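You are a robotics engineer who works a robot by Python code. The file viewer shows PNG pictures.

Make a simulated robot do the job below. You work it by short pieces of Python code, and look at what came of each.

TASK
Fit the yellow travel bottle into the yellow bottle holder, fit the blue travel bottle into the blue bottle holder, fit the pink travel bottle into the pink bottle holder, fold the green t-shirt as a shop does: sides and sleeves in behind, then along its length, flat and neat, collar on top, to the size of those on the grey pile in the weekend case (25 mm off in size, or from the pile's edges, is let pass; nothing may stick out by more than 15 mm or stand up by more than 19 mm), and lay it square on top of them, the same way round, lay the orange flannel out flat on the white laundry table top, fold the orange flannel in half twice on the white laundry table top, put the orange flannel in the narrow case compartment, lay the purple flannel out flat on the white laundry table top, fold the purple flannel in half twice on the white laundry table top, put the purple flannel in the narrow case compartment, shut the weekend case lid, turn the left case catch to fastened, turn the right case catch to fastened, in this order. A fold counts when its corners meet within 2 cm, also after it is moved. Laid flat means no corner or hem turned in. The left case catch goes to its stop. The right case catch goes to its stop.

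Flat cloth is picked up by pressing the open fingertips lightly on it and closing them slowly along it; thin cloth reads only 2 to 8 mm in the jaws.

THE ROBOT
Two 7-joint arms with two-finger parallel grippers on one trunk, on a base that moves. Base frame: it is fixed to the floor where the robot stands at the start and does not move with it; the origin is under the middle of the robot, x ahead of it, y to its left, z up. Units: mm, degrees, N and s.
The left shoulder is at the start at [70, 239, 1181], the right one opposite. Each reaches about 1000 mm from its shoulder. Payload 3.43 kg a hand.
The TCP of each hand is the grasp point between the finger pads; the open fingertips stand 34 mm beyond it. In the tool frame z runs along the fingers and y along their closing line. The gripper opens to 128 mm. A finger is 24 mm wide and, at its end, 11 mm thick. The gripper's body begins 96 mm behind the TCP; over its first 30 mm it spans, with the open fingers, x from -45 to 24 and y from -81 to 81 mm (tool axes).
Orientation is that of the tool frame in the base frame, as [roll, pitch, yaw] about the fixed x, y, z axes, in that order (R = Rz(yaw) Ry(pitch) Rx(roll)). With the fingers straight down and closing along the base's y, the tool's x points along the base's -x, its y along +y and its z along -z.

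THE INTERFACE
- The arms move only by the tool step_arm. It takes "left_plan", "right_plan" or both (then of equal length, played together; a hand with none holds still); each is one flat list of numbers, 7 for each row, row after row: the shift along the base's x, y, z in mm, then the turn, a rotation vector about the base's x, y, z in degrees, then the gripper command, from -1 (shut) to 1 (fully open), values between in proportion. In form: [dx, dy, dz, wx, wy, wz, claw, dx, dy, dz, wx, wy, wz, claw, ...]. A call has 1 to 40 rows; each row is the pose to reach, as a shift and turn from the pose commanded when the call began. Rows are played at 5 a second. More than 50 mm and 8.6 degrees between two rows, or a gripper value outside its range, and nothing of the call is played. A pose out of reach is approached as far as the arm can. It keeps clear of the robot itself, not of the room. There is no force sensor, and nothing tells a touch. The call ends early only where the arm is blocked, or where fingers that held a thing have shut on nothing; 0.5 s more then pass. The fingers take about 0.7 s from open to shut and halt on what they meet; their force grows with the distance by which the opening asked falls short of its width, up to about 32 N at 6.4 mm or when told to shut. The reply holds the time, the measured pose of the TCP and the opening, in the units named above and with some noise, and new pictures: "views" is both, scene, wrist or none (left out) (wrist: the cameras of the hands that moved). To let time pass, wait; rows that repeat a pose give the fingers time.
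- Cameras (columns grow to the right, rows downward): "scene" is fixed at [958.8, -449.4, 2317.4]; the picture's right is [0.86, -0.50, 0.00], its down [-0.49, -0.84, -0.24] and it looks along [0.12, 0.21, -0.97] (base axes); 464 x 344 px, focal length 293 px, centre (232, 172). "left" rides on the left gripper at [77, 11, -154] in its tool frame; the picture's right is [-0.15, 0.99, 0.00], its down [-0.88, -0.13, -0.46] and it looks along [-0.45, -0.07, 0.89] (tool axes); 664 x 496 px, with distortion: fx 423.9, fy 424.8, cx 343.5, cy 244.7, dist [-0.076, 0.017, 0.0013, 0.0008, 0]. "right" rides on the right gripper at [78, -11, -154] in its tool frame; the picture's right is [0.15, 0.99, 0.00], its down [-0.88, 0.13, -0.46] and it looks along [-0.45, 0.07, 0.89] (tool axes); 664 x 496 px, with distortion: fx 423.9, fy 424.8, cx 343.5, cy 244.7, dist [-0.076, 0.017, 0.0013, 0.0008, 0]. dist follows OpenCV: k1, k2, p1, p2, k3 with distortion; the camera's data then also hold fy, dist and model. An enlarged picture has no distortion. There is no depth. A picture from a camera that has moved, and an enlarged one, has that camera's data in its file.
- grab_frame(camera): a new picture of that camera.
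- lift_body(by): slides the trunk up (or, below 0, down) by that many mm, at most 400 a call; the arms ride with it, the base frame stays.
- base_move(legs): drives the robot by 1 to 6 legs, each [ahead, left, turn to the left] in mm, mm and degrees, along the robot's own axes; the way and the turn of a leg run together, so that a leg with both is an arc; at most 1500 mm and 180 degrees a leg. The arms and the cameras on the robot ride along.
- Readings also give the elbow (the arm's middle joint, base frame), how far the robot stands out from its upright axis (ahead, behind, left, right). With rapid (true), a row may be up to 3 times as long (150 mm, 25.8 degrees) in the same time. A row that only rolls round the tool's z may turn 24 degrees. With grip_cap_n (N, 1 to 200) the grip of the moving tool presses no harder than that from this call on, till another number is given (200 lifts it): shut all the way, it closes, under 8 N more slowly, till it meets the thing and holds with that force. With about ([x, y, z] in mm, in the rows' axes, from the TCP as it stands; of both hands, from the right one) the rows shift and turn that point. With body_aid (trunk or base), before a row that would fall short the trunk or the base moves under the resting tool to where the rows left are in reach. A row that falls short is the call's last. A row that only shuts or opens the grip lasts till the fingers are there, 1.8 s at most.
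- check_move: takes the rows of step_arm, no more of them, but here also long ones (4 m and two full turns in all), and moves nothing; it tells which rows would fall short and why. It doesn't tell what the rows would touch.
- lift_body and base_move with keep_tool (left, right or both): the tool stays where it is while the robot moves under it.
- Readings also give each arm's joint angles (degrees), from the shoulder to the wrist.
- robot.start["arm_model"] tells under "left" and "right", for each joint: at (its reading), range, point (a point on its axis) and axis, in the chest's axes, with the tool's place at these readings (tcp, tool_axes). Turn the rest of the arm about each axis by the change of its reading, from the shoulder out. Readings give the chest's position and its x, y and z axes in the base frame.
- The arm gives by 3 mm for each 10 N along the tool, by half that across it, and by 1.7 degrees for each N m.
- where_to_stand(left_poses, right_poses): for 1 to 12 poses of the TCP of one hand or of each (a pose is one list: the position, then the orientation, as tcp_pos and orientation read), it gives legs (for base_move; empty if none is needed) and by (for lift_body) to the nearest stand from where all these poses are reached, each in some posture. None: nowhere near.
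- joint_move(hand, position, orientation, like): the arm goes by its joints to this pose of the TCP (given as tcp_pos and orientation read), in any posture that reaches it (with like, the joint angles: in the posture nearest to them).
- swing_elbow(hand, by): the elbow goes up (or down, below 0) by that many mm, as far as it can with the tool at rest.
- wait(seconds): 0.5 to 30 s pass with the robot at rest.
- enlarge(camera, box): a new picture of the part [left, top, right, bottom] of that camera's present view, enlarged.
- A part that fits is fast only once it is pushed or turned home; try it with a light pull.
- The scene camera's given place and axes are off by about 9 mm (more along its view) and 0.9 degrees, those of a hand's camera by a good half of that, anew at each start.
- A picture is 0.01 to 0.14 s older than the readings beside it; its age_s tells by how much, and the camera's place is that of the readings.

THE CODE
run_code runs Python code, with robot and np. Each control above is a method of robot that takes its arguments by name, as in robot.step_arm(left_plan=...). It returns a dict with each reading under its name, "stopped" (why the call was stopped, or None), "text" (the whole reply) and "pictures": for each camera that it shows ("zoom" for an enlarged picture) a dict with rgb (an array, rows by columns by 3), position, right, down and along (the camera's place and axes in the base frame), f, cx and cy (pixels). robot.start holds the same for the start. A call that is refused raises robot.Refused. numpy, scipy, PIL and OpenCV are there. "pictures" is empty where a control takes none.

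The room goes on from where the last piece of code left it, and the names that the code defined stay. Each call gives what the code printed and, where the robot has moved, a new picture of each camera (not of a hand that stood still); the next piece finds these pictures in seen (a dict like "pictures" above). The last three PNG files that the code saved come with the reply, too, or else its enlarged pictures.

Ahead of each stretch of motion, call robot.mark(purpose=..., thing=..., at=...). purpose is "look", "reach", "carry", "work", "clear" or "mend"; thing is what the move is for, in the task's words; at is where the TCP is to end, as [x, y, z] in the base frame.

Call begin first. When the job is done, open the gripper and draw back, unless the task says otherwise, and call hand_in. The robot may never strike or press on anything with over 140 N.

Request:
begin()

```text
The code runs in /workdir/runs/start0.
t: 0.0
left_tcp_pos: [646.1, 211.6, 1357.4]
left_orientation: [180.0, 0.0, -180.0]
left_gripper_width: 128.1
left_joint angles: [141.2, 17.5, -128.7, 56.6, 139.0, -103.5, 28.0]
left_elbow: [347.0, 344.0, 1493.0]
right_tcp_pos: [447.1, -272.3, 1325.0]
right_orientation: [179.9, -0.1, 179.8]
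right_gripper_width: 128.1
right_joint angles: [153.9, 44.0, -116.9, 102.6, -43.6, 101.9, -127.1]
right_elbow: [227.0, -516.0, 1470.0]
trunk travel left (down, up): [-661.0, 279.0]
robot x, y, heading: [-0.7, 1.3, 0.0]
stands out: [700.0, 300.0, 430.0, 600.0]
chest position: [4.2, -0.7, 1180.8]
chest axes: [[1.0, 0.0, -0.0035], [0.0, 1.0, 0.0006], [0.0035, -0.0006, 1.0]]
at 0 s; pictures: scene, right, left
```

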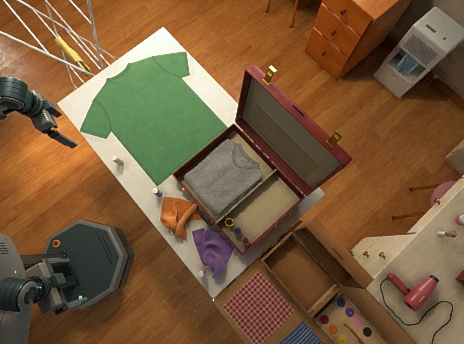

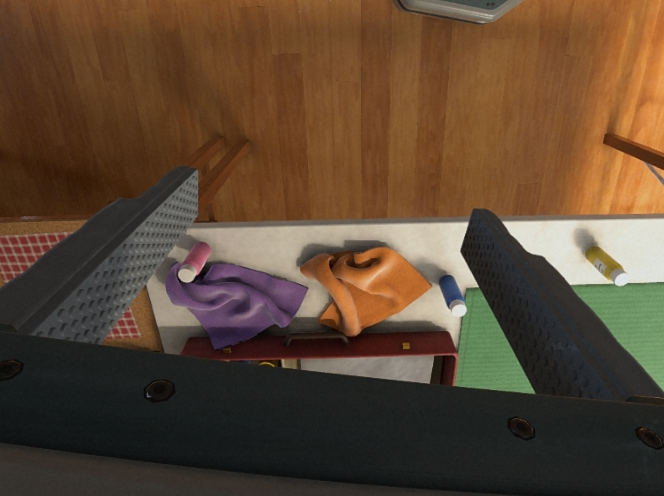

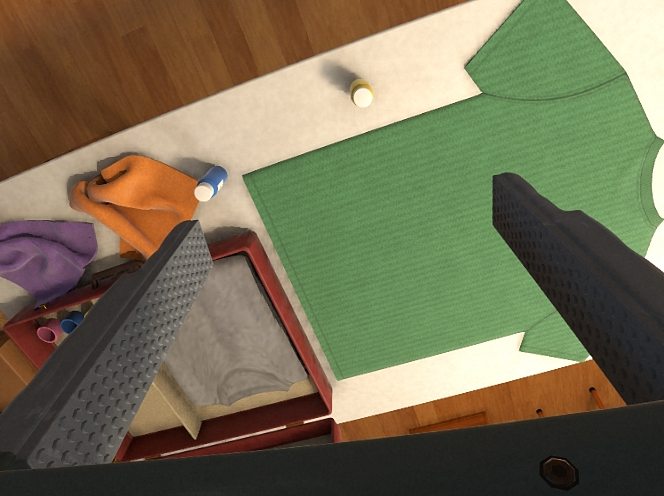

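```python
import numpy as np, cv2, json
from PIL import Image
print(robot.start.keys())
for k,v in robot.start.items():
    if k not in ('pictures','text'): print(k, v)
for c,p in robot.start['pictures'].items():
    print(c, {k:(v if k!='rgb' else v.shape) for k,v in p.items()})
r=robot.enlarge(camera='scene', box=[140,50,370,290])
Image.fromarray(r['pictures']['zoom']['rgb']).save('z1.png')
print({k:(v if k!='rgb' else v.shape) for k,v in r['pictures']['zoom'].items()})
r=robot.enlarge(camera='scene', box=[40,10,270,220])
Image.fromarray(r['pictures']['zoom']['rgb']).save('z2.png')
```

```text
dict_keys(['stopped', 'text', 't', 'left_tcp_pos', 'left_orientation', 'left_gripper_width', 'left_joint angles', 'left_elbow', 'right_tcp_pos', 'right_orientation', 'right_gripper_width', 'right_joint angles', 'right_elbow', 'trunk travel left (down, up)', 'robot x, y, heading', 'stands out', 'chest position', 'chest axes', 'pictures', 'arm_model'])
stopped None
t 0.0
left_tcp_pos [646.1, 211.6, 1357.4]
left_orientation [180.0, 0.0, -180.0]
left_gripper_width 128.1
left_joint angles [141.2, 17.5, -128.7, 56.6, 139.0, -103.5, 28.0]
left_elbow [347.0, 344.0, 1493.0]
right_tcp_pos [447.1, -272.3, 1325.0]
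right_orientation [179.9, -0.1, 179.8]
right_gripper_width 128.1
right_joint angles [153.9, 44.0, -116.9, 102.6, -43.6, 101.9, -127.1]
right_elbow [227.0, -516.0, 1470.0]
trunk travel left (down, up) [-661.0, 279.0]
robot x, y, heading [-0.7, 1.3, 0.0]
stands out [700.0, 300.0, 430.0, 600.0]
chest position [4.2, -0.7, 1180.8]
chest axes [[1.0, 0.0, -0.0035], [0.0, 1.0, 0.0006], [0.0035, -0.0006, 1.0]]
arm_model {'left': {'at': [141.17, 17.51, -128.65, 56.55, 139.03, -103.48, 27.97], 'range': [[-66.0, 170.0], [-23.0, 147.0], [-147.0, 147.0], [2.0, 144.0], [-164.0, 164.0], [-115.0, 115.0], [-172.0, 172.0]], 'point': [[65.8, 164.0, 0.5], [65.8, 240.1, 0.5], [142.3, 278.8, 96.2], [341.6, 344.9, 312.8], [438.7, 317.4, 362.5], [635.1, 213.2, 417.2], [635.4, 213.2, 362.2]], 'axis': [[0.0, -1.0, 0.0006], [-0.7812, 0.0004, 0.6242], [-0.5953, -0.3013, -0.7449], [0.4928, 0.5953, -0.6347], [-0.8577, 0.4554, -0.2387], [-0.4684, -0.8835, -0.0026], [-0.0064, 0.0004, 1.0]], 'slides': [False, False, False, False, False, False, False], 'tcp': [636.6, 213.1, 181.2], 'tool_axes': [[-1.0, -0.0006, -0.0064], [-0.0006, 1.0, -0.0004], [0.0064, -0.0004, -1.0]]}, 'right': {'at': [153.95, 43.98, -116.87, 102.6, -43.62, 101.93, -127.11], 'range': [[-66.0, 170.0], [-23.0, 147.0], [-147.0, 147.0], [2.0, 144.0], [-164.0, 164.0], [-115.0, 115.0], [-172.0, 172.0]], 'point': [[65.8, -162.6, 0.7], [65.8, -238.8, 0.7], [106.1, -328.0, 84.0], [222.3, -515.1, 290.1], [300.9, -448.9, 335.9], [436.4, -270.8, 384.0], [436.7, -270.8, 329.0]], 'axis': [[0.0, -1.0, 0.0006], [0.8999, -0.0002, -0.436], [0.3137, -0.694, 0.648], [-0.666, 0.3256, 0.6712], [0.5921, 0.778, 0.2101], [-0.7952, 0.6063, -0.0046], [0.0058, 0.0, -1.0]], 'slides': [False, False, False, False, False, False, False], 'tcp': [437.8, -270.8, 148.0],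 'tool_axes': [[-1.0, 0.0038, -0.0058], [0.0038, 1.0, 0.0], [0.0058, 0.0, -1.0]]}}
scene {'position': array([ 958.8, -449.4, 2317.4]), 'right': array([ 0.8646, -0.5025,  0.    ]), 'down': array([-0.4877, -0.8392, -0.2407]), 'along': array([ 0.1209,  0.2081, -0.9706]), 'f': 293.2, 'cx': 232.0, 'cy': 172.0, 'age_s': 0.029, 'rgb': (344, 464, 3)}
right {'position': array([ 370.3, -283.6, 1478.8]), 'right': array([-0.1422,  0.9899,  0.0021]), 'down': array([0.8817, 0.1257, 0.4548]), 'along': array([ 0.4499,  0.0666, -0.8906]), 'f': 423.9, 'cx': 343.5, 'cy': 244.7, 'fy': 424.8, 'dist': array([-0.076 ,  0.017 ,  0.0013,  0.0008,  0.    ]), 'model': 'radial', 'age_s': 0.028, 'rgb': (496, 664, 3)}
left {'position': array([ 568.4,  222.7, 1511.2]), 'right': array([0.1461, 0.9893, 0.0015]), 'down': array([ 0.8808, -0.1308,  0.455 ]), 'along': array([ 0.4504, -0.0651, -0.8905]), 'f': 423.9, 'cx': 343.5, 'cy': 244.7, 'fy': 424.8, 'dist': array([-0.076 ,  0.017 ,  0.0013,  0.0008,  0.    ]), 'model': 'radial', 'age_s': 0.023, 'rgb': (496, 664, 3)}
{'position': array([ 958.8, -449.4, 2317.4]), 'right': array([ 0.8646, -0.5025,  0.    ]), 'down': array([-0.4877, -0.8392, -0.2407]), 'along': array([ 0.1209,  0.2081, -0.9706]), 'f': 420.3, 'cx': 199.0, 'cy': 174.9, 'age_s': 0.029, 'rgb': (344, 464, 3)}
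at 0 s; pictures: z1.png, z2.png
```

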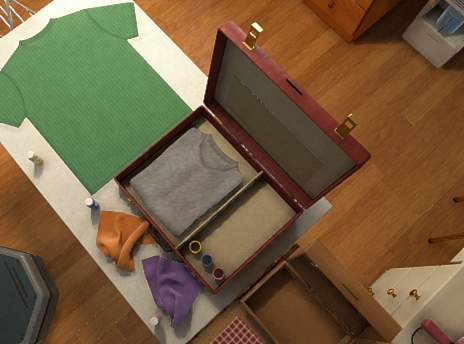

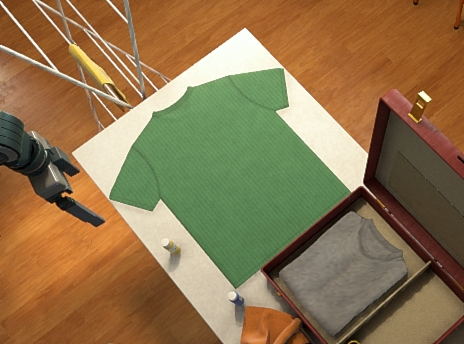

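```python
from scipy.spatial.transform import Rotation as Rot
def ray(p,u,v):
    if 'dist' in p and p.get('dist') is not None and np.any(np.array(p['dist'])!=0):
        K=np.array([[p['f'],0,p['cx']],[0,p.get('fy',p['f']),p['cy']],[0,0,1.]])
        x,y=cv2.undistortPoints(np.array([[[u,v]]],float),K,np.array(p['dist'],float))[0,0]
    else:
        x=(u-p['cx'])/p['f']; y=(v-p['cy'])/p.get('fy',p['f'])
    d=x*np.array(p['right'])+y*np.array(p['down'])+np.array(p['along'])
    return np.array(p['position'],float), d/np.linalg.norm(d)
def onz(p,u,v,z):
    o,d=ray(p,u,v); return o+d*(z-o[2])/d[2]
def proj(p,P):
    P=np.atleast_2d(np.array(P,float))-np.array(p['position'])
    c=np.stack([P@np.array(p['right']),P@np.array(p['down']),P@np.array(p['along'])],1)
    K=np.array([[p['f'],0,p['cx']],[0,p.get('fy',p['f']),p['cy']],[0,0,1.]])
    dist=np.array(p['dist'],float) if p.get('dist') is not None else np.zeros(5)
    x=c[:,0]/c[:,2]; y=c[:,1]/c[:,2]; r2=x*x+y*y
    k1,k2,p1,p2,k3=dist
    f=1+k1*r2+k2*r2**2+k3*r2**3
    xd=x*f+2*p1*x*y+p2*(r2+2*x*x); yd=y*f+p1*(r2+2*y*y)+2*p2*x*y
    uv=np.stack([K[0,0]*xd+K[0,2],K[1,1]*yd+K[1,2]],1)
    uv[c[:,2]<=0]=-1e4
    return uv
def tri(obs):
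    A=np.zeros((3,3));b=np.zeros(3);rs=[]
    for p,u,v in obs:
        o,d=ray(p,u,v);M=np.eye(3)-np.outer(d,d);A+=M;b+=M@o;rs.append((o,M))
    X=np.linalg.solve(A,b)
    return X,[round(float(np.linalg.norm(M@(X-o))),1) for o,M in rs]
def zoom(cam,box,name=None,scale=1):
    r=robot.enlarge(camera=cam,box=[int(b) for b in box]); p=r['pictures']['zoom']
    if name:
        im=Image.fromarray(p['rgb'])
        if scale!=1: im=im.resize((int(im.width*scale),int(im.height*scale)),Image.LANCZOS)
        im.save(name)
    return p
np.set_printoptions(precision=1,suppress=True,linewidth=150)
S0=robot.start['pictures']['scene'];L0=robot.start['pictures']['left'];R0=robot.start['pictures']['right']
za=zoom('scene',[190,195,280,262],'z1.png',2)
zb=zoom('scene',[175,125,285,225],'z2.png',2)
zc=zoom('scene',[230,55,360,190],'z3.png',2)
```

```text
at 0 s; pictures: z1.png, z2.png, z3.png
```

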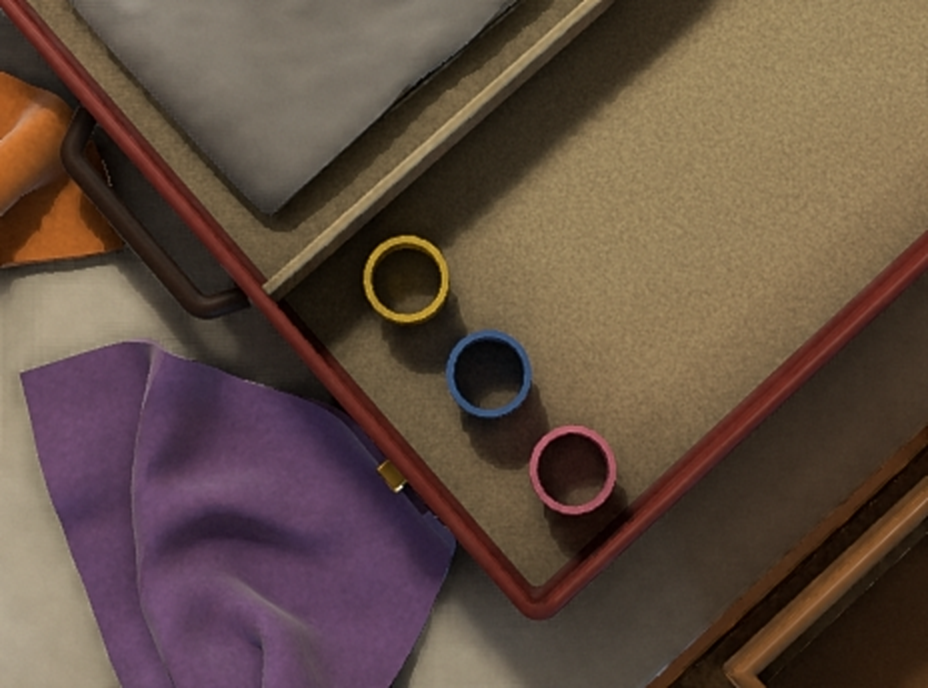

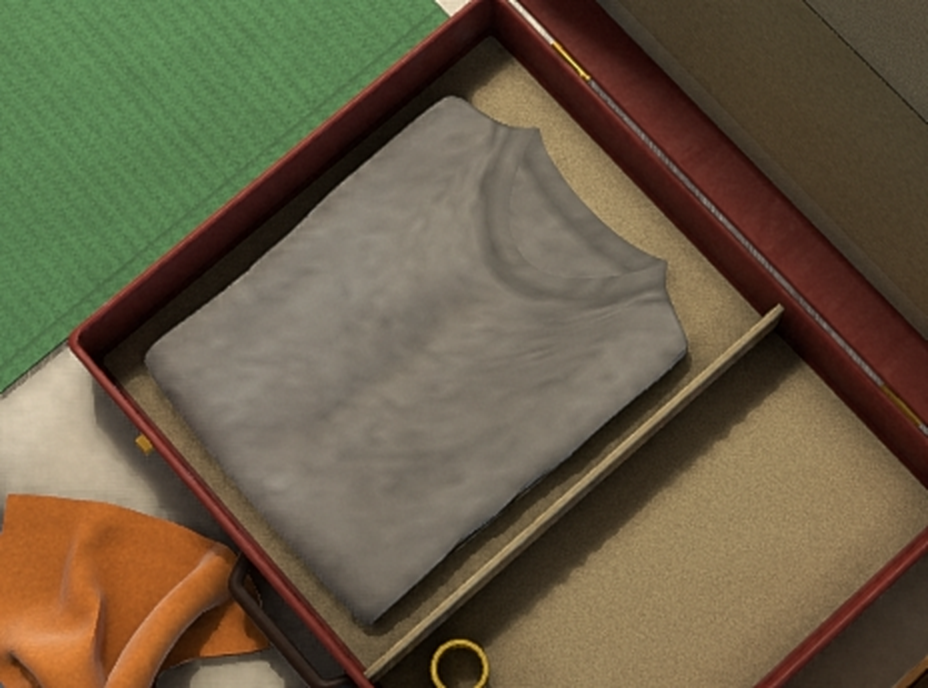

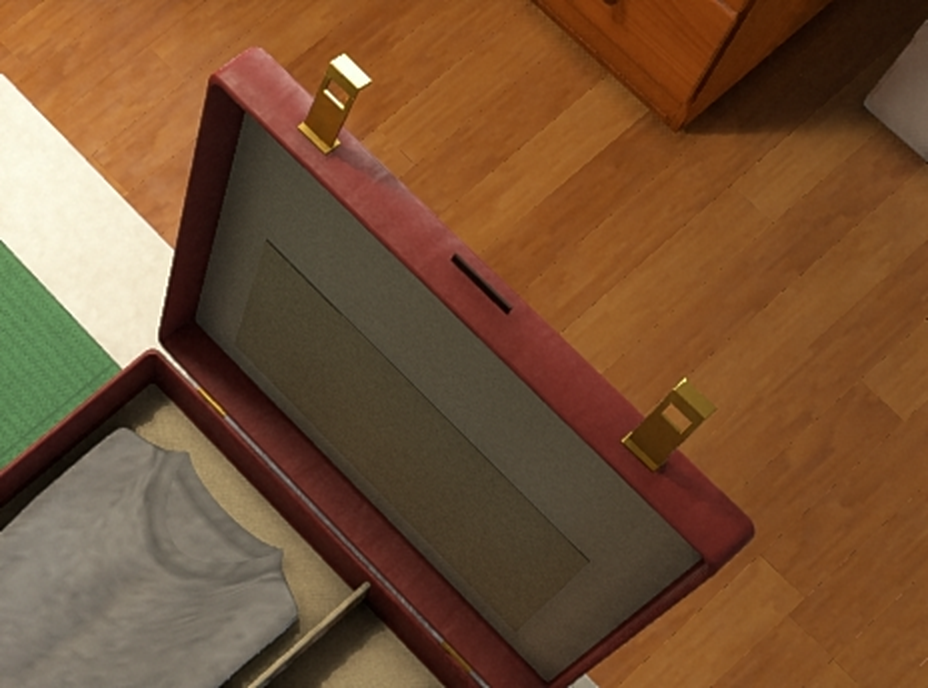

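```python
zl1=zoom('left',[170,50,400,222],'z1.png',1)
zr1=zoom('right',[420,200,660,380],'z2.png',1)
zr2=zoom('right',[140,200,440,400],'z3.png',1)
for z in (zl1,zr1,zr2): print({k:(v if k!='rgb' else v.shape) for k,v in z.items()})
```

```text
{'position': array([ 568.4,  222.7, 1511.2]), 'right': array([0.1, 1. , 0. ]), 'down': array([ 0.9, -0.1,  0.5]), 'along': array([ 0.5, -0.1, -0.9]), 'f': 1187.1, 'cx': 502.0, 'cy': 561.3, 'age_s': 0.023, 'rgb': (498, 664, 3)}
{'position': array([ 370.3, -283.6, 1478.8]), 'right': array([-0.1,  1. ,  0. ]), 'down': array([0.9, 0.1, 0.5]), 'along': array([ 0.4,  0.1, -0.9]), 'f': 1108.2, 'cx': -200.6, 'cy': 126.2, 'age_s': 0.028, 'rgb': (498, 664, 3)}
{'position': array([ 370.3, -283.6, 1478.8]), 'right': array([-0.1,  1. ,  0. ]), 'down': array([0.9, 0.1, 0.5]), 'along': array([ 0.4,  0.1, -0.9]), 'f': 917.5, 'cx': 452.6, 'cy': 126.2, 'age_s': 0.028, 'rgb': (498, 664, 3)}
at 0 s; pictures: z1.png, z2.png, z3.png
```

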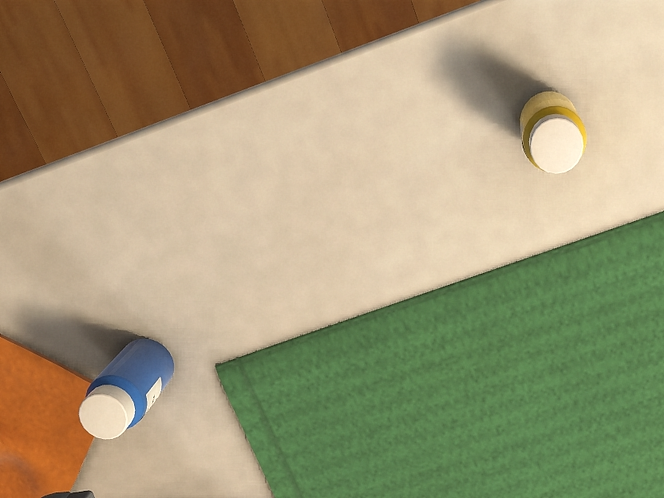

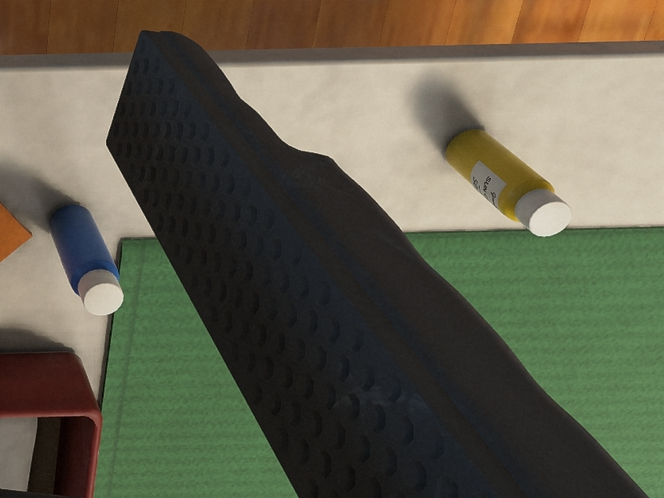

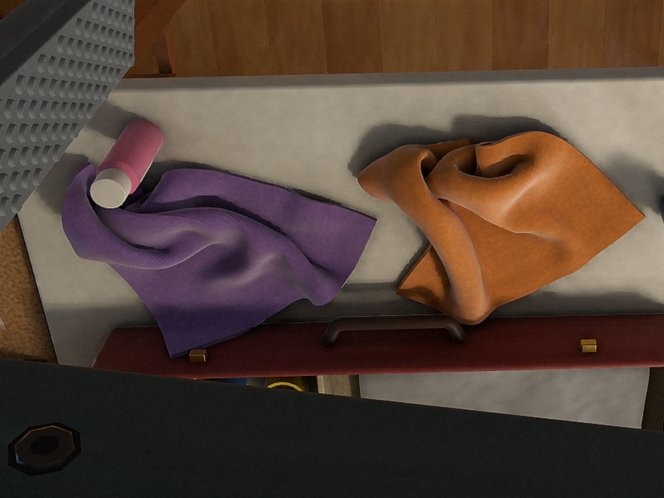

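```python
zs1=zoom('scene',[100,145,190,212],'z1.png',2)
zs2=zoom('scene',[150,190,260,300],'z2.png',2)
print('yellow cap',tri([(zl1,557,146),(zr1,549,217)]))
print('blue cap',tri([(zl1,104,414),(zr1,103,297)]))
print('shirt corner',tri([(zl1,216,364),(zr1,122,239)]))
```

```text
yellow cap (array([661.6, 236.6, 886.7]), [4.9, 4.9])
blue cap (array([761. , -27.2, 890.8]), [1.3, 1.3])
shirt corner (array([769.4,  13.6, 798.1]), [2.7, 2.7])
at 0 s; pictures: z1.png, z2.png
```

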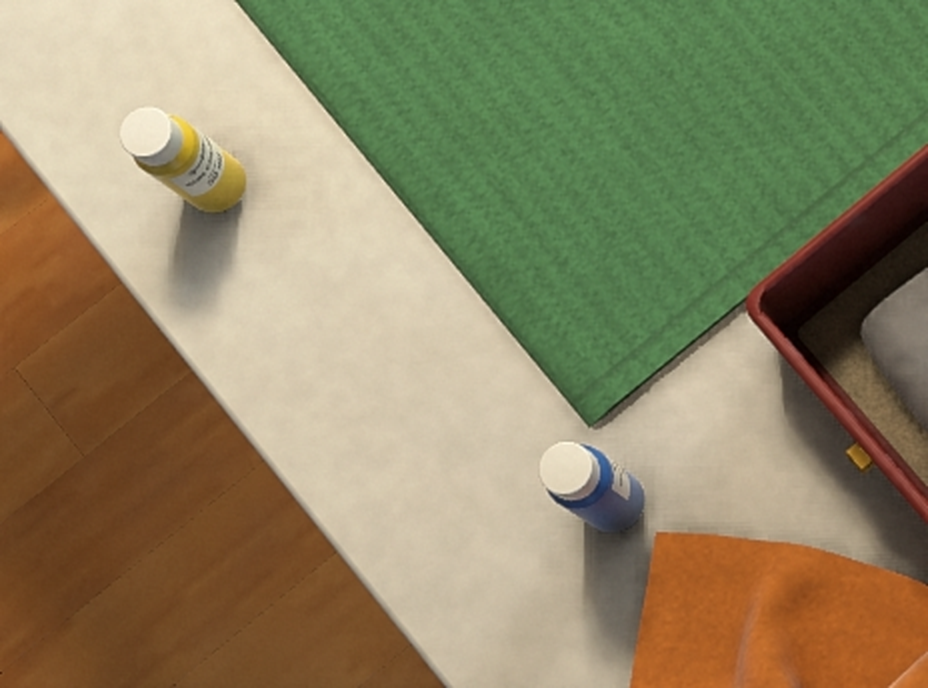

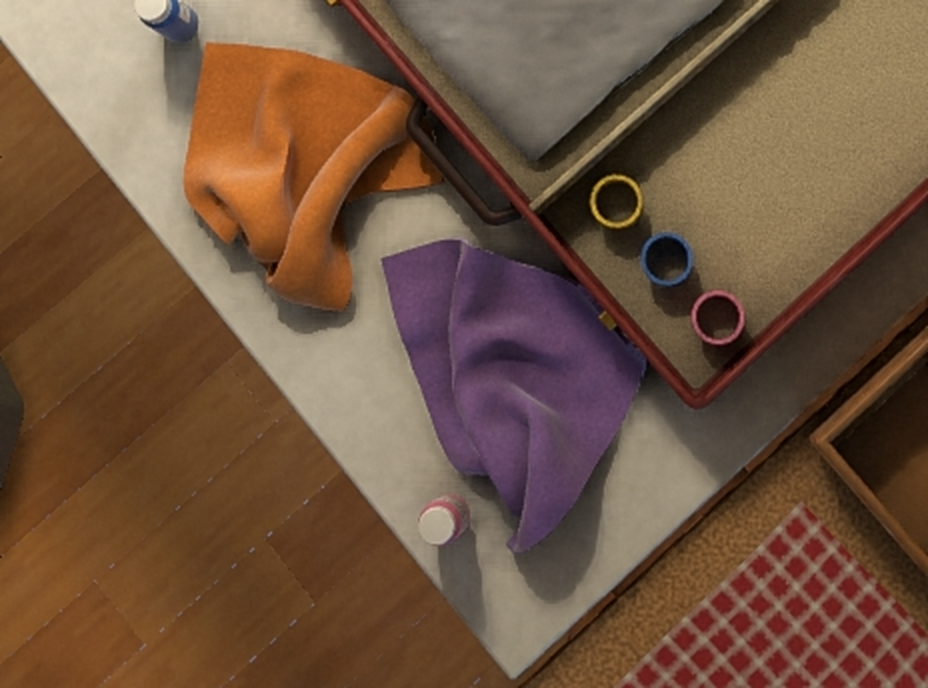

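```python
import time
def scaled(p,s):
    q=dict(p); q['rgb']=cv2.resize(p['rgb'],None,fx=s,fy=s,interpolation=cv2.INTER_CUBIC)
    q['f']=p['f']*s; q['cx']=(p['cx']+.5)*s-.5; q['cy']=(p['cy']+.5)*s-.5
    if 'fy' in p: q['fy']=p['fy']*s
    return q
def ortho(pics,x0,x1,y0,y1,z,res=1.0,grid=50):
    # picture: right = -y, up = +x
    ys=np.arange(y1,y0,-res); xs=np.arange(x1,x0,-res)
    Y,X=np.meshgrid(ys,xs); P=np.stack([X.ravel(),Y.ravel(),np.full(X.size,z)],1)
    out=np.zeros(X.shape+(3,),np.float32); w=np.zeros(X.shape,np.float32)
    for p in pics:
        uv=proj(p,P).astype(np.float32); u=uv[:,0].reshape(X.shape); v=uv[:,1].reshape(X.shape)
        h,wd=p['rgb'].shape[:2]
        m=np.clip(np.minimum(np.minimum(u,wd-1-u),np.minimum(v,h-1-v)),0,20)/20
        out+=cv2.remap(p['rgb'],u,v,cv2.INTER_CUBIC).astype(np.float32)*m[...,None]; w+=m
    im=(out/np.maximum(w,1e-6)[...,None]).clip(0,255).astype(np.uint8)
    raw=im.copy()
    if grid:
        ov=im.copy()
        for x in np.arange(np.ceil(x0/grid)*grid,x1,grid):
            r=int(round((x1-x)/res)); cv2.line(ov,(0,r),(im.shape[1],r),(0,255,255),1)
        for y in np.arange(np.ceil(y0/grid)*grid,y1,grid):
            c=int(round((y1-y)/res)); cv2.line(ov,(c,0),(c,im.shape[0]),(0,255,255),1)
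        im=cv2.addWeighted(ov,0.25,im,0.75,0)
        for x in np.arange(np.ceil(x0/grid)*grid,x1,grid):
            r=int(round((x1-x)/res)); cv2.putText(im,str(int(x)),(2,r-2),cv2.FONT_HERSHEY_SIMPLEX,0.4,(255,255,0),1,cv2.LINE_AA)
        for y in np.arange(np.ceil(y0/grid)*grid,y1,grid):
            c=int(round((y1-y)/res)); cv2.putText(im,str(int(y)),(c+2,12),cv2.FONT_HERSHEY_SIMPLEX,0.4,(255,255,0),1,cv2.LINE_AA)
    return im,raw
def tiles(box,w=110):
    h=w*344/464; out=[]
    nx=max(1,int(np.ceil((box[2]-box[0]-8)/(w-8)))); ny=max(1,int(np.ceil((box[3]-box[1]-8)/(h-8))))
    for l in np.linspace(box[0],max(box[0],box[2]-w),nx):
        for t in np.linspace(box[1],max(box[1],box[3]-h),ny):
            out.append(zoom('scene',[l,t,l+w,t+h]))
    return out
t0=time.time()
T0=tiles([50,20,360,310]); print(len(T0),time.time()-t0)
im,_=ortho(T0,550,1400,-650,850,798,1.0)
Image.fromarray(im).save('o.png')
```

```text
12 2.9383838176727295
at 0 s; pictures: o.png
```

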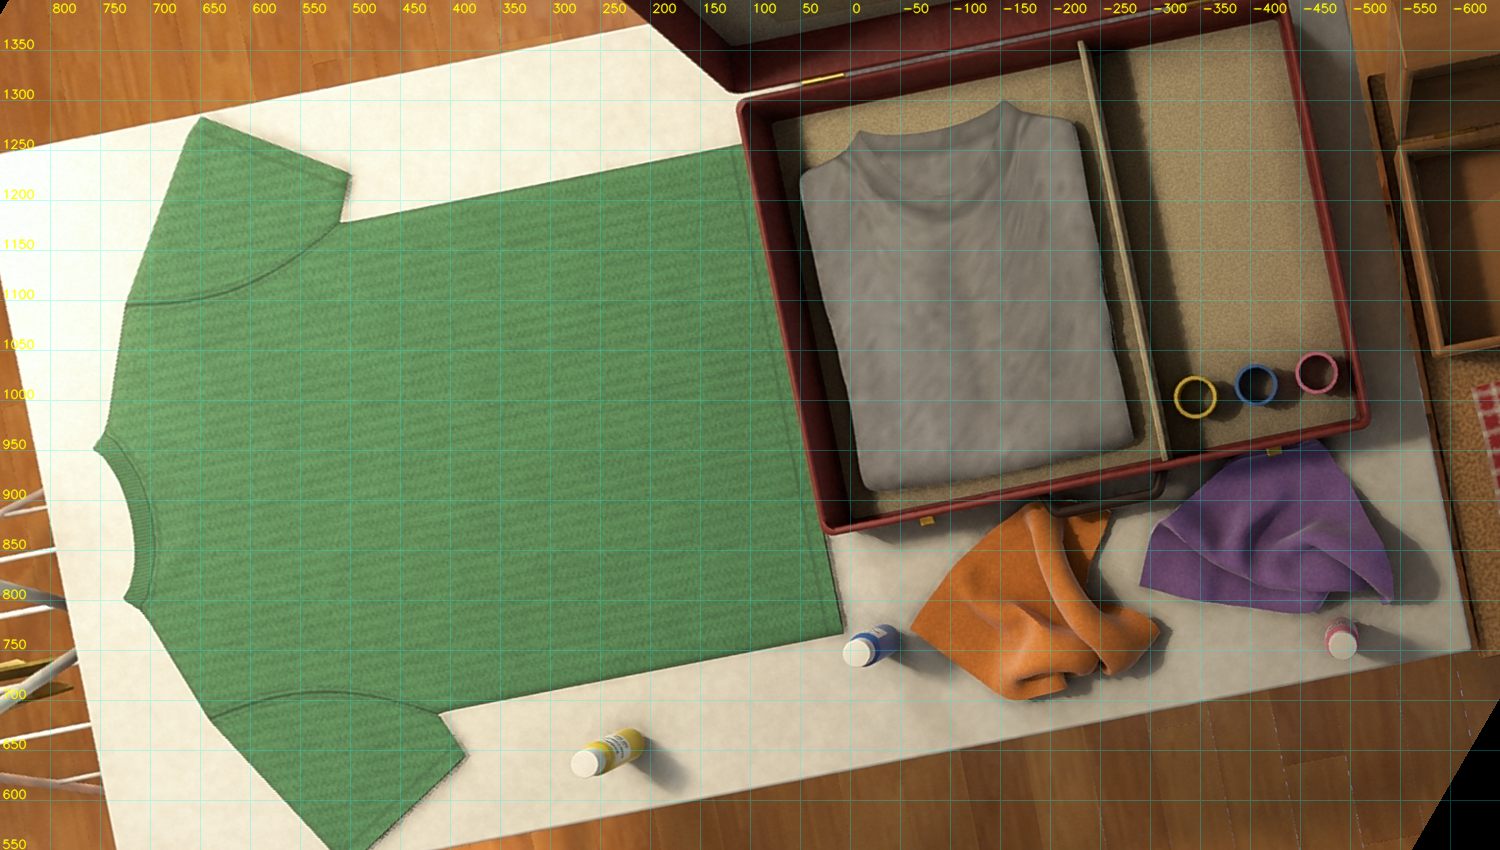

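```python
zl2=zoom('left',[440,0,664,168],'z1.png')
zl3=zoom('left',[200,200,400,450],'z2.png')
zl4=zoom('left',[0,140,260,360],'z3.png')
```

```text
at 0 s; pictures: z1.png, z2.png, z3.png
```

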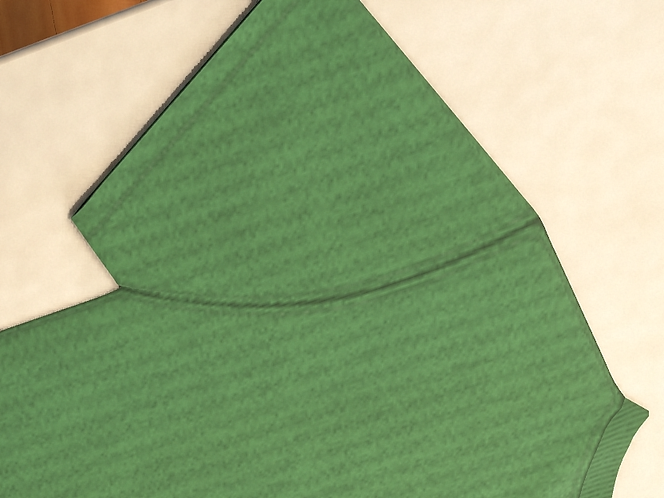

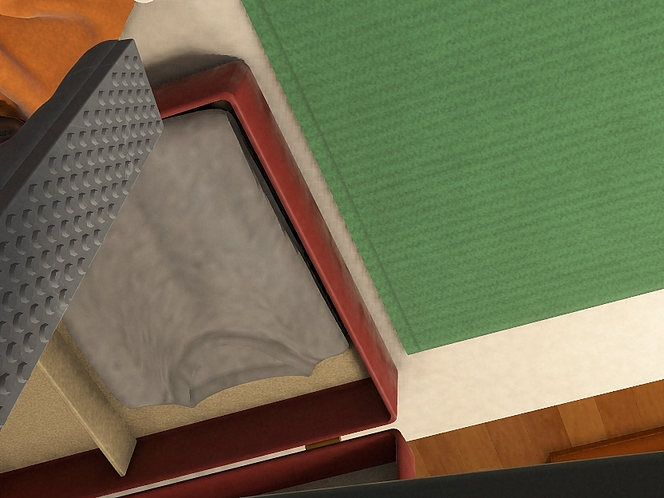

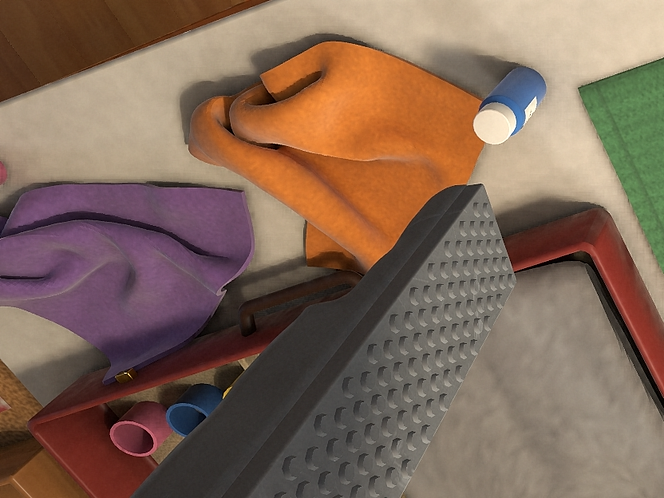

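```python
zl5=zoom('left',[480,120,664,380],'z1.png')
zs3=zoom('scene',[50,55,150,150],'z2.png',2)
zs4=zoom('scene',[120,20,240,130],'z3.png',2)
```

```text
at 0 s; pictures: z1.png, z2.png, z3.png
```

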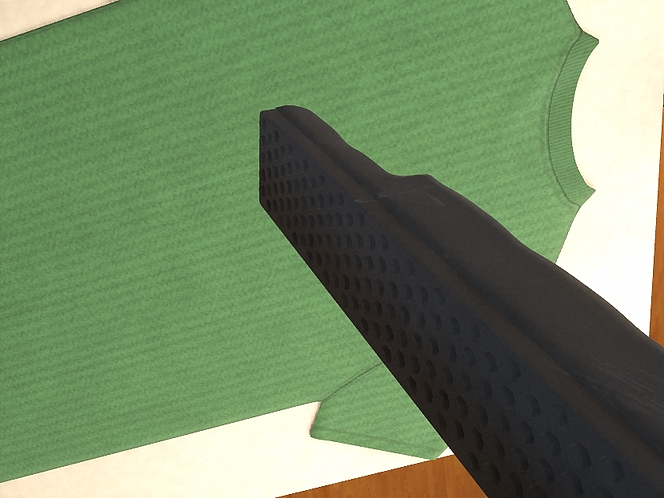

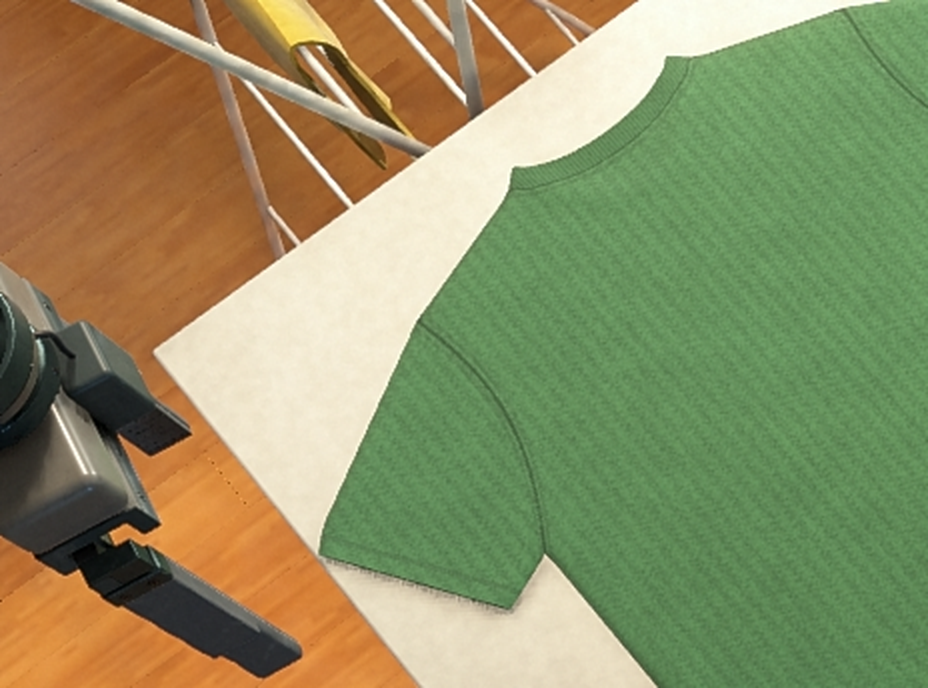

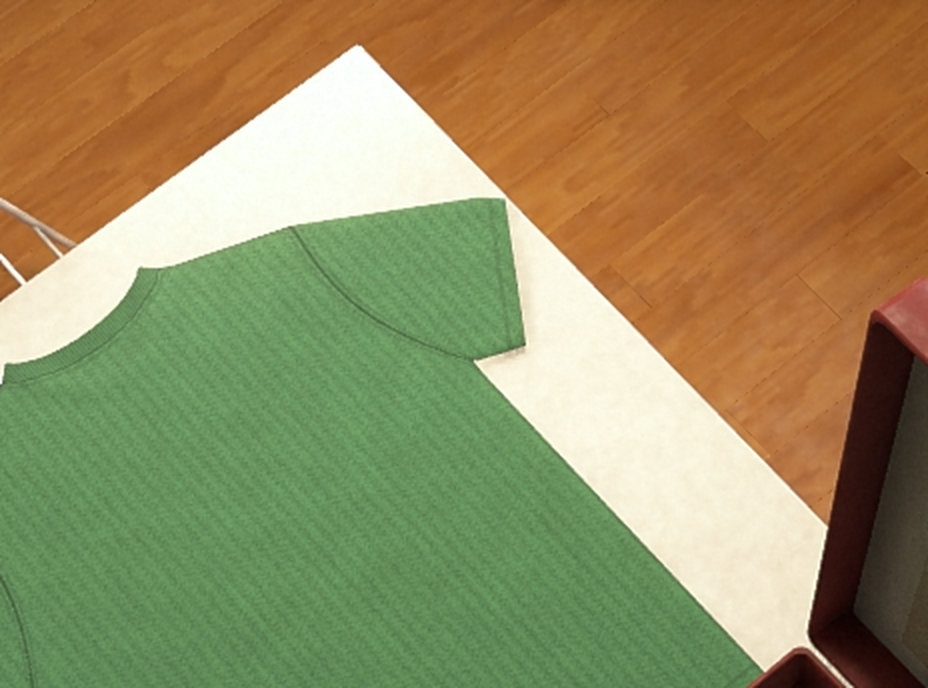

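```python
from scipy.optimize import least_squares
CORR={c:np.zeros(6) for c in ('scene','left','right')}
def fix(p,cam,c=None):
    c=CORR[cam] if c is None else c
    q=dict(p); R=np.stack([p['right'],p['down'],p['along']],1).astype(float)
    U,_,Vt=np.linalg.svd(R); R=U@Vt
    q['position']=np.array(p['position'])+R@c[:3]
    R2=R@Rot.from_rotvec(np.radians(c[3:])).as_matrix()
    q['right'],q['down'],q['along']=R2[:,0],R2[:,1],R2[:,2]
    return q
OBS=[]  # (cam,pic,name,u,v,sigma)
def light(p): return {k:v for k,v in p.items() if k!='rgb'}
def add(cam,p,d,s=1,sig=1.2):
    for n,(u,v) in d.items(): OBS.append((cam,light(p),n,(u+.5)/s-.5,(v+.5)/s-.5,sig/s if s>1 else sig))
add('left',zl1,{'capY':(557,146),'capB':(104,414),'hemN':(216,364)})
add('right',zr1,{'capY':(549,217),'capB':(103,297),'hemN':(122,239),'orA':(32,236)})
add('scene',zs1,{'capY':(145,132),'capB':(567,468),'hemN':(591,426),'orA':(657,533),'studL':(858,457)},2,1.8)
add('scene',zs2,{'capP':(437,524),'puA':(382,258),'orA':(206,43),'holP':(718,318),'holB':(666,259),'holY':(616,200),'studR':(607,321),'tabR':(513,681)},2,2)
add('right',zr2,{'capP':(107,193),'puA':(376,220),'orA':(645,214),'studL':(589,347),'studR':(198,357)})
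add('left',zl2,{'slvN1':(72,217),'pitN':(120,287),'shN':(540,217),'colN':(649,412)})
add('left',zl3,{'divF':(122,475),'gcolL':(310,375),'gcolR':(193,407),'hemF':(408,354)})
add('left',zl4,{'puA':(245,191),'holP':(132,439),'holB':(186,420),'studR':(124,377),'capB':(492,127)})
add('left',zl5,{'colN':(599,40),'colF':(596,191),'pitF':(321,401),'slvF1':(310,436)})
add('scene',zs3,{'colN':(513,167),'colF':(667,56),'shN':(418,319),'pitN':(546,552),'slvN1':(511,609),'slvN2':(319,554),'tabNL':(153,351)},2,1.8)
add('scene',zs4,{'colF':(140,267),'pitF':(474,360),'slvF1':(525,346),'slvF2':(504,199),'shF':(291,226),'tabFL':(358,44)},2,1.8)
add('scene',zb,{'divF':(780,308),'gcolL':(538,128),'gcolR':(666,261)},2,2)
PTS={}
ZP={}  # name -> (group, offset, sigma)
for n in ['hemN','slvN1','pitN','shN','colN','colF','pitF','slvF1']: ZP[n]=('tab',4,2)
for n in ['capY','capB','capP']: ZP[n]=('cap',0,0.5)
ZG={'tab':798.,'cap':888.}
def BA(verbose=True):
    cnt={}
    for o in OBS: cnt.setdefault(o[2],set()).add(tuple(np.round(o[1]['position'],0)))
    names=[n for n in cnt if len(cnt[n])>=2]
    obs=[o for o in OBS if o[2] in names]
    X0=[PTS[n] if n in PTS else tri([(fix(o[1],o[0]),o[3],o[4]) for o in obs if o[2]==n])[0] for n in names]
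    cams=['scene','left','right']; gs=list(ZG)
    x0=np.concatenate([np.concatenate([CORR[c] for c in cams]),[ZG[g] for g in gs],np.ravel(X0)])
    pri={'scene':np.array([6,6,10,.6,.6,.6]),'left':np.array([3,3,4,.35,.35,.35]),'right':np.array([3,3,4,.35,.35,.35])}
    idx={n:i for i,n in enumerate(names)}
    groups={}
    for o in obs: groups.setdefault((o[0],id(o[1]) if 0 else (tuple(o[1]['position']),o[1]['f'],o[1]['cx'],o[1]['cy'])),[]).append(o)
    def res(x,det=False):
        C={c:x[6*i:6*i+6] for i,c in enumerate(cams)}; G=dict(zip(gs,x[18:18+len(gs)])); X=x[18+len(gs):].reshape(-1,3); r=[];D=[]
        for (c,_),os_ in groups.items():
            q=fix(os_[0][1],c,C[c]); Xs=X[[idx[o[2]] for o in os_]]; uv=proj(q,Xs)
            e=uv-np.array([[o[3],o[4]] for o in os_]); dist=np.linalg.norm(Xs-q['position'],axis=1)
            sg=np.hypot(np.array([o[5] for o in os_]),(0.0 if c=='scene' else 0.5)*q['f']/dist)
            r.append((e/sg[:,None]).ravel())
            if det: D+= [(o[2],c,np.round(ee*dd/q['f'],1)) for o,ee,dd in zip(os_,e,dist)]
        if det: return D
        for c in cams: r.append(C[c]/pri[c])
        r.append([ (X[idx[n],2]-G[g]-off)/s for n,(g,off,s) in ZP.items() if n in idx])
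        r.append([(G[g]-ZG[g])/100 for g in gs])
        return np.concatenate(r)
    s=least_squares(res,x0,loss='soft_l1',f_scale=2)
    for i,c in enumerate(cams): CORR[c]=s.x[6*i:6*i+6]
    for i,g in enumerate(gs): ZG[g]=s.x[18+i]
    for n,X in zip(names,s.x[18+len(gs):].reshape(-1,3)): PTS[n]=X
    cov=np.linalg.inv(s.jac.T@s.jac); sd=np.sqrt(np.diag(cov))
    print('cost',s.cost,len(s.fun),ZG,sd[18:18+len(gs)])
    for i,c in enumerate(cams): print(c,np.array2string(CORR[c],precision=2),np.array2string(sd[6*i:6*i+6],precision=2))
    if verbose:
        D=res(s.x,True)
        for i,n in enumerate(names): print(n,PTS[n],'sd',sd[18+len(gs)+3*i:][:3],[(d[1][0],list(map(float,d[2]))) for d in D if d[0]==n and np.abs(d[2]).max()>0.9])
BA()
```

```text
cost 13.101606453567625 131 {'tab': np.float64(806.0074612320017), 'cap': np.float64(900.7538585391715)} [7.1 6. ]
scene [ 1.31 -0.87 -3.48  0.1  -0.41  1.04] [5.13 4.91 7.43 0.21 0.22 0.26]
left [-1.   -0.88  6.2   0.01 -0.04  0.24] [2.85 2.66 4.   0.23 0.21 0.24]
right [ 1.2   0.67 -5.17 -0.07  0.52 -0.46] [2.78 2.72 3.78 0.27 0.27 0.24]
capY [655.6 236.7 900.7] sd [3.8 3.7 6.1] [('s', [1.0, -0.4])]
capB [755.9 -21.4 900.8] sd [3.9 3.2 6. ] [('l', [0.2, -1.2])]
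hemN [763.3  18.8 810.2] sd [4.1 3.4 6.9] []
orA [767.2 -48.5 815. ] sd [4.1 3.5 7.2] [('r', [-0.4, -1.2]), ('r', [-0.3, 1.5])]
studL [876.1 -80.1 864.1] sd [4.5 3.6 6.9] []
capP [ 756.4 -476.9  900.7] sd [4.4 4.9 6.1] [('s', [0.0, 1.2])]
puA [ 807.5 -277.1  812.5] sd [4.5 4.1 7.1] []
holP [1013.5 -457.2  847.7] sd [5.7 5.2 7.3] []
holB [1001.  -398.3  848.2] sd [5.6 4.9 7.2] [('s', [-0.5, 1.0])]
studR [ 938.1 -414.6  864. ] sd [5.3 4.8 6.9] []
slvN1 [646.5 400.4 809.9] sd [4.2 4.6 7.3] []
pitN [688.3 427.2 809.8] sd [4.3 4.9 7.3] [('s', [-0.4, 1.2])]
shN [686.1 659.2 809.5] sd [4.9 6.7 7.4] []
colN [807.8 741.7 809.7] sd [5.4 7.4 7.4] []
divF [1332.  -235.7  864.6] sd [7.4 5.  7.3] []
gcolL [1261.5   -7.4  816. ] sd [6.9 4.7 7.5] []
gcolR [1289.2 -151.8  817.2] sd [7.2 4.8 7.6] []
colF [959.2 768.  810.1] sd [6.1 7.7 7.3] []
pitF [1180.9  515.3  810.2] sd [6.9 6.4 7.2] [('s', [0.5, 1.2])]
slvF1 [1229.1  504.   810.8] sd [7.2 6.4 7.2] []
at 0 s; pictures: none, as the robot has not moved
```

```python
zs5=zoom('scene',[0,195,200,344],'z1.png',2)
zr3=zoom('right',[330,0,664,250],'z2.png')
zr4=zoom('right',[100,90,330,262],'z3.png')
```

```text
at 0 s; pictures: z1.png, z2.png, z3.png
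```

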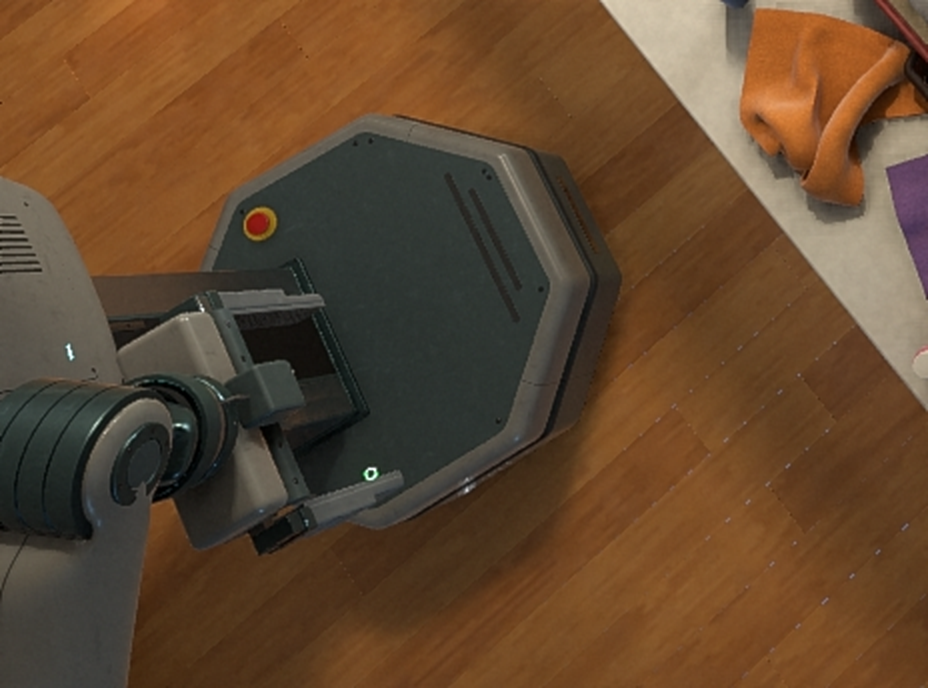

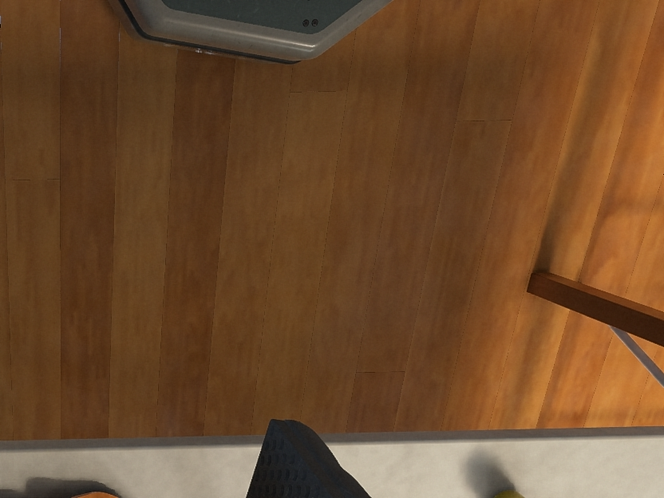

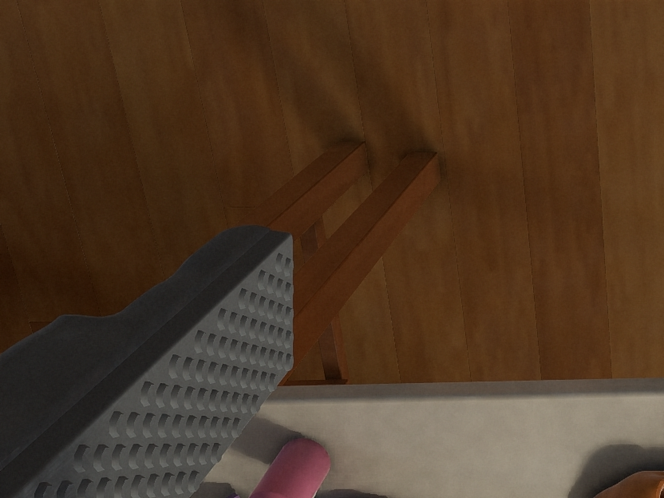

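```python
def Z(p,cam,u,v,z,s=1): return onz(fix(p,cam),(u+.5)/s-.5,(v+.5)/s-.5,z)
ZT=806.
tR=Z(zs2,'scene',513,681,ZT,2); tNL=Z(zs3,'scene',153,351,ZT,2); tFL=Z(zs4,'scene',358,44,ZT,2)
print(tR,tNL,tFL)
d=tNL-tR; TH=np.degrees(np.arctan2(-d[0],d[1])); print('theta',TH, np.degrees(np.arctan2(*(tFL-tNL)[[1,0]])))
def setTH(t):
    global TH,RT
    TH=t; RT=Rot.from_euler('z',t,degrees=True).as_matrix()
setTH(TH)
def T(P): return np.array(P,float)@RT     # base -> table frame (u,v,z)
def B(P): return np.array(P,float)@RT.T   # table -> base
print(T(tR),T(tNL),T(tFL))
for n in PTS: print(n,T(PTS[n]))
print('legs',T(Z(zr3,'right',528,292,0)),T(Z(zr3,'right',533,272,0)),T(Z(zr4,'right',438,153,0)),T(Z(zr4,'right',365,143,0)))
print('base',tri([(fix(zs5,'scene'),486/2,175/2),(fix(zr3,'right'),310,22)]))
for z in (100,200,280): print(z,[Z(zs5,'scene',u,v,z,2) for u,v in [(565,158),(622,278),(575,420),(300,258),(370,412)]])
```

```text
[ 736.9 -607.4  806. ] [495.6 745.5 806. ] [1251.   881.7  806. ]
theta 10.115238739904715 10.218358141337118
[ 618.8 -727.4  806. ] [618.8 646.9 806. ] [1386.4  648.3  806. ]
capY [687.  117.9 900.7]
capB [ 740.4 -153.8  900.8]
hemN [ 754.8 -115.5  810.2]
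orA [ 746.7 -182.5  815. ]
studL [ 848.4 -232.7  864.1]
capP [ 660.9 -602.3  900.7]
puA [ 746.3 -414.6  812.5]
holP [ 917.5 -628.1  847.7]
holB [ 915.5 -567.9  848.2]
studR [ 850.7 -572.9  864. ]
slvN1 [706.8 280.6 809.9]
pitN [752.6 299.7 809.8]
shN [791.2 528.4 809.5]
colN [925.5 588.2 809.7]
divF [1269.9 -465.9  864.6]
gcolL [1240.6 -228.9  816. ]
gcolR [1242.5 -375.9  817.2]
colF [1079.2  587.6  810.1]
pitF [1253.1  299.8  810.2]
slvF1 [1298.5  280.3  810.8]
legs [685.6 598.4  -0. ] [648.6 597.8   0. ] [ 650.2 -671.1    0. ] [ 635.6 -760.5    0. ]
base (array([243.2,  77.7, 294.3]), [0.7, 0.7])
100 [array([295.9,  86.8, 100. ]), array([ 291.7, -129. ,  100. ]), array([ 134.6, -281.3,  100. ]), array([-136.1,  164.4,  100. ]), array([-134.1, -106.3,  100. ])]
200 [array([325.8,  62.6, 200. ]), array([ 321.8, -143.5,  200. ]), array([ 171.8, -288.9,  200. ]), array([-86.7, 136.7, 200. ]), array([ -84.8, -121.8,  200. ])]
280 [array([349.7,  43.2, 280. ]), array([ 345.9, -155. ,  280. ]), array([ 201.5, -295. ,  280. ]), array([-47.2, 114.6, 280. ]), array([ -45.4, -134.2,  280. ])]
at 0 s; pictures: none, as the robot has not moved
```

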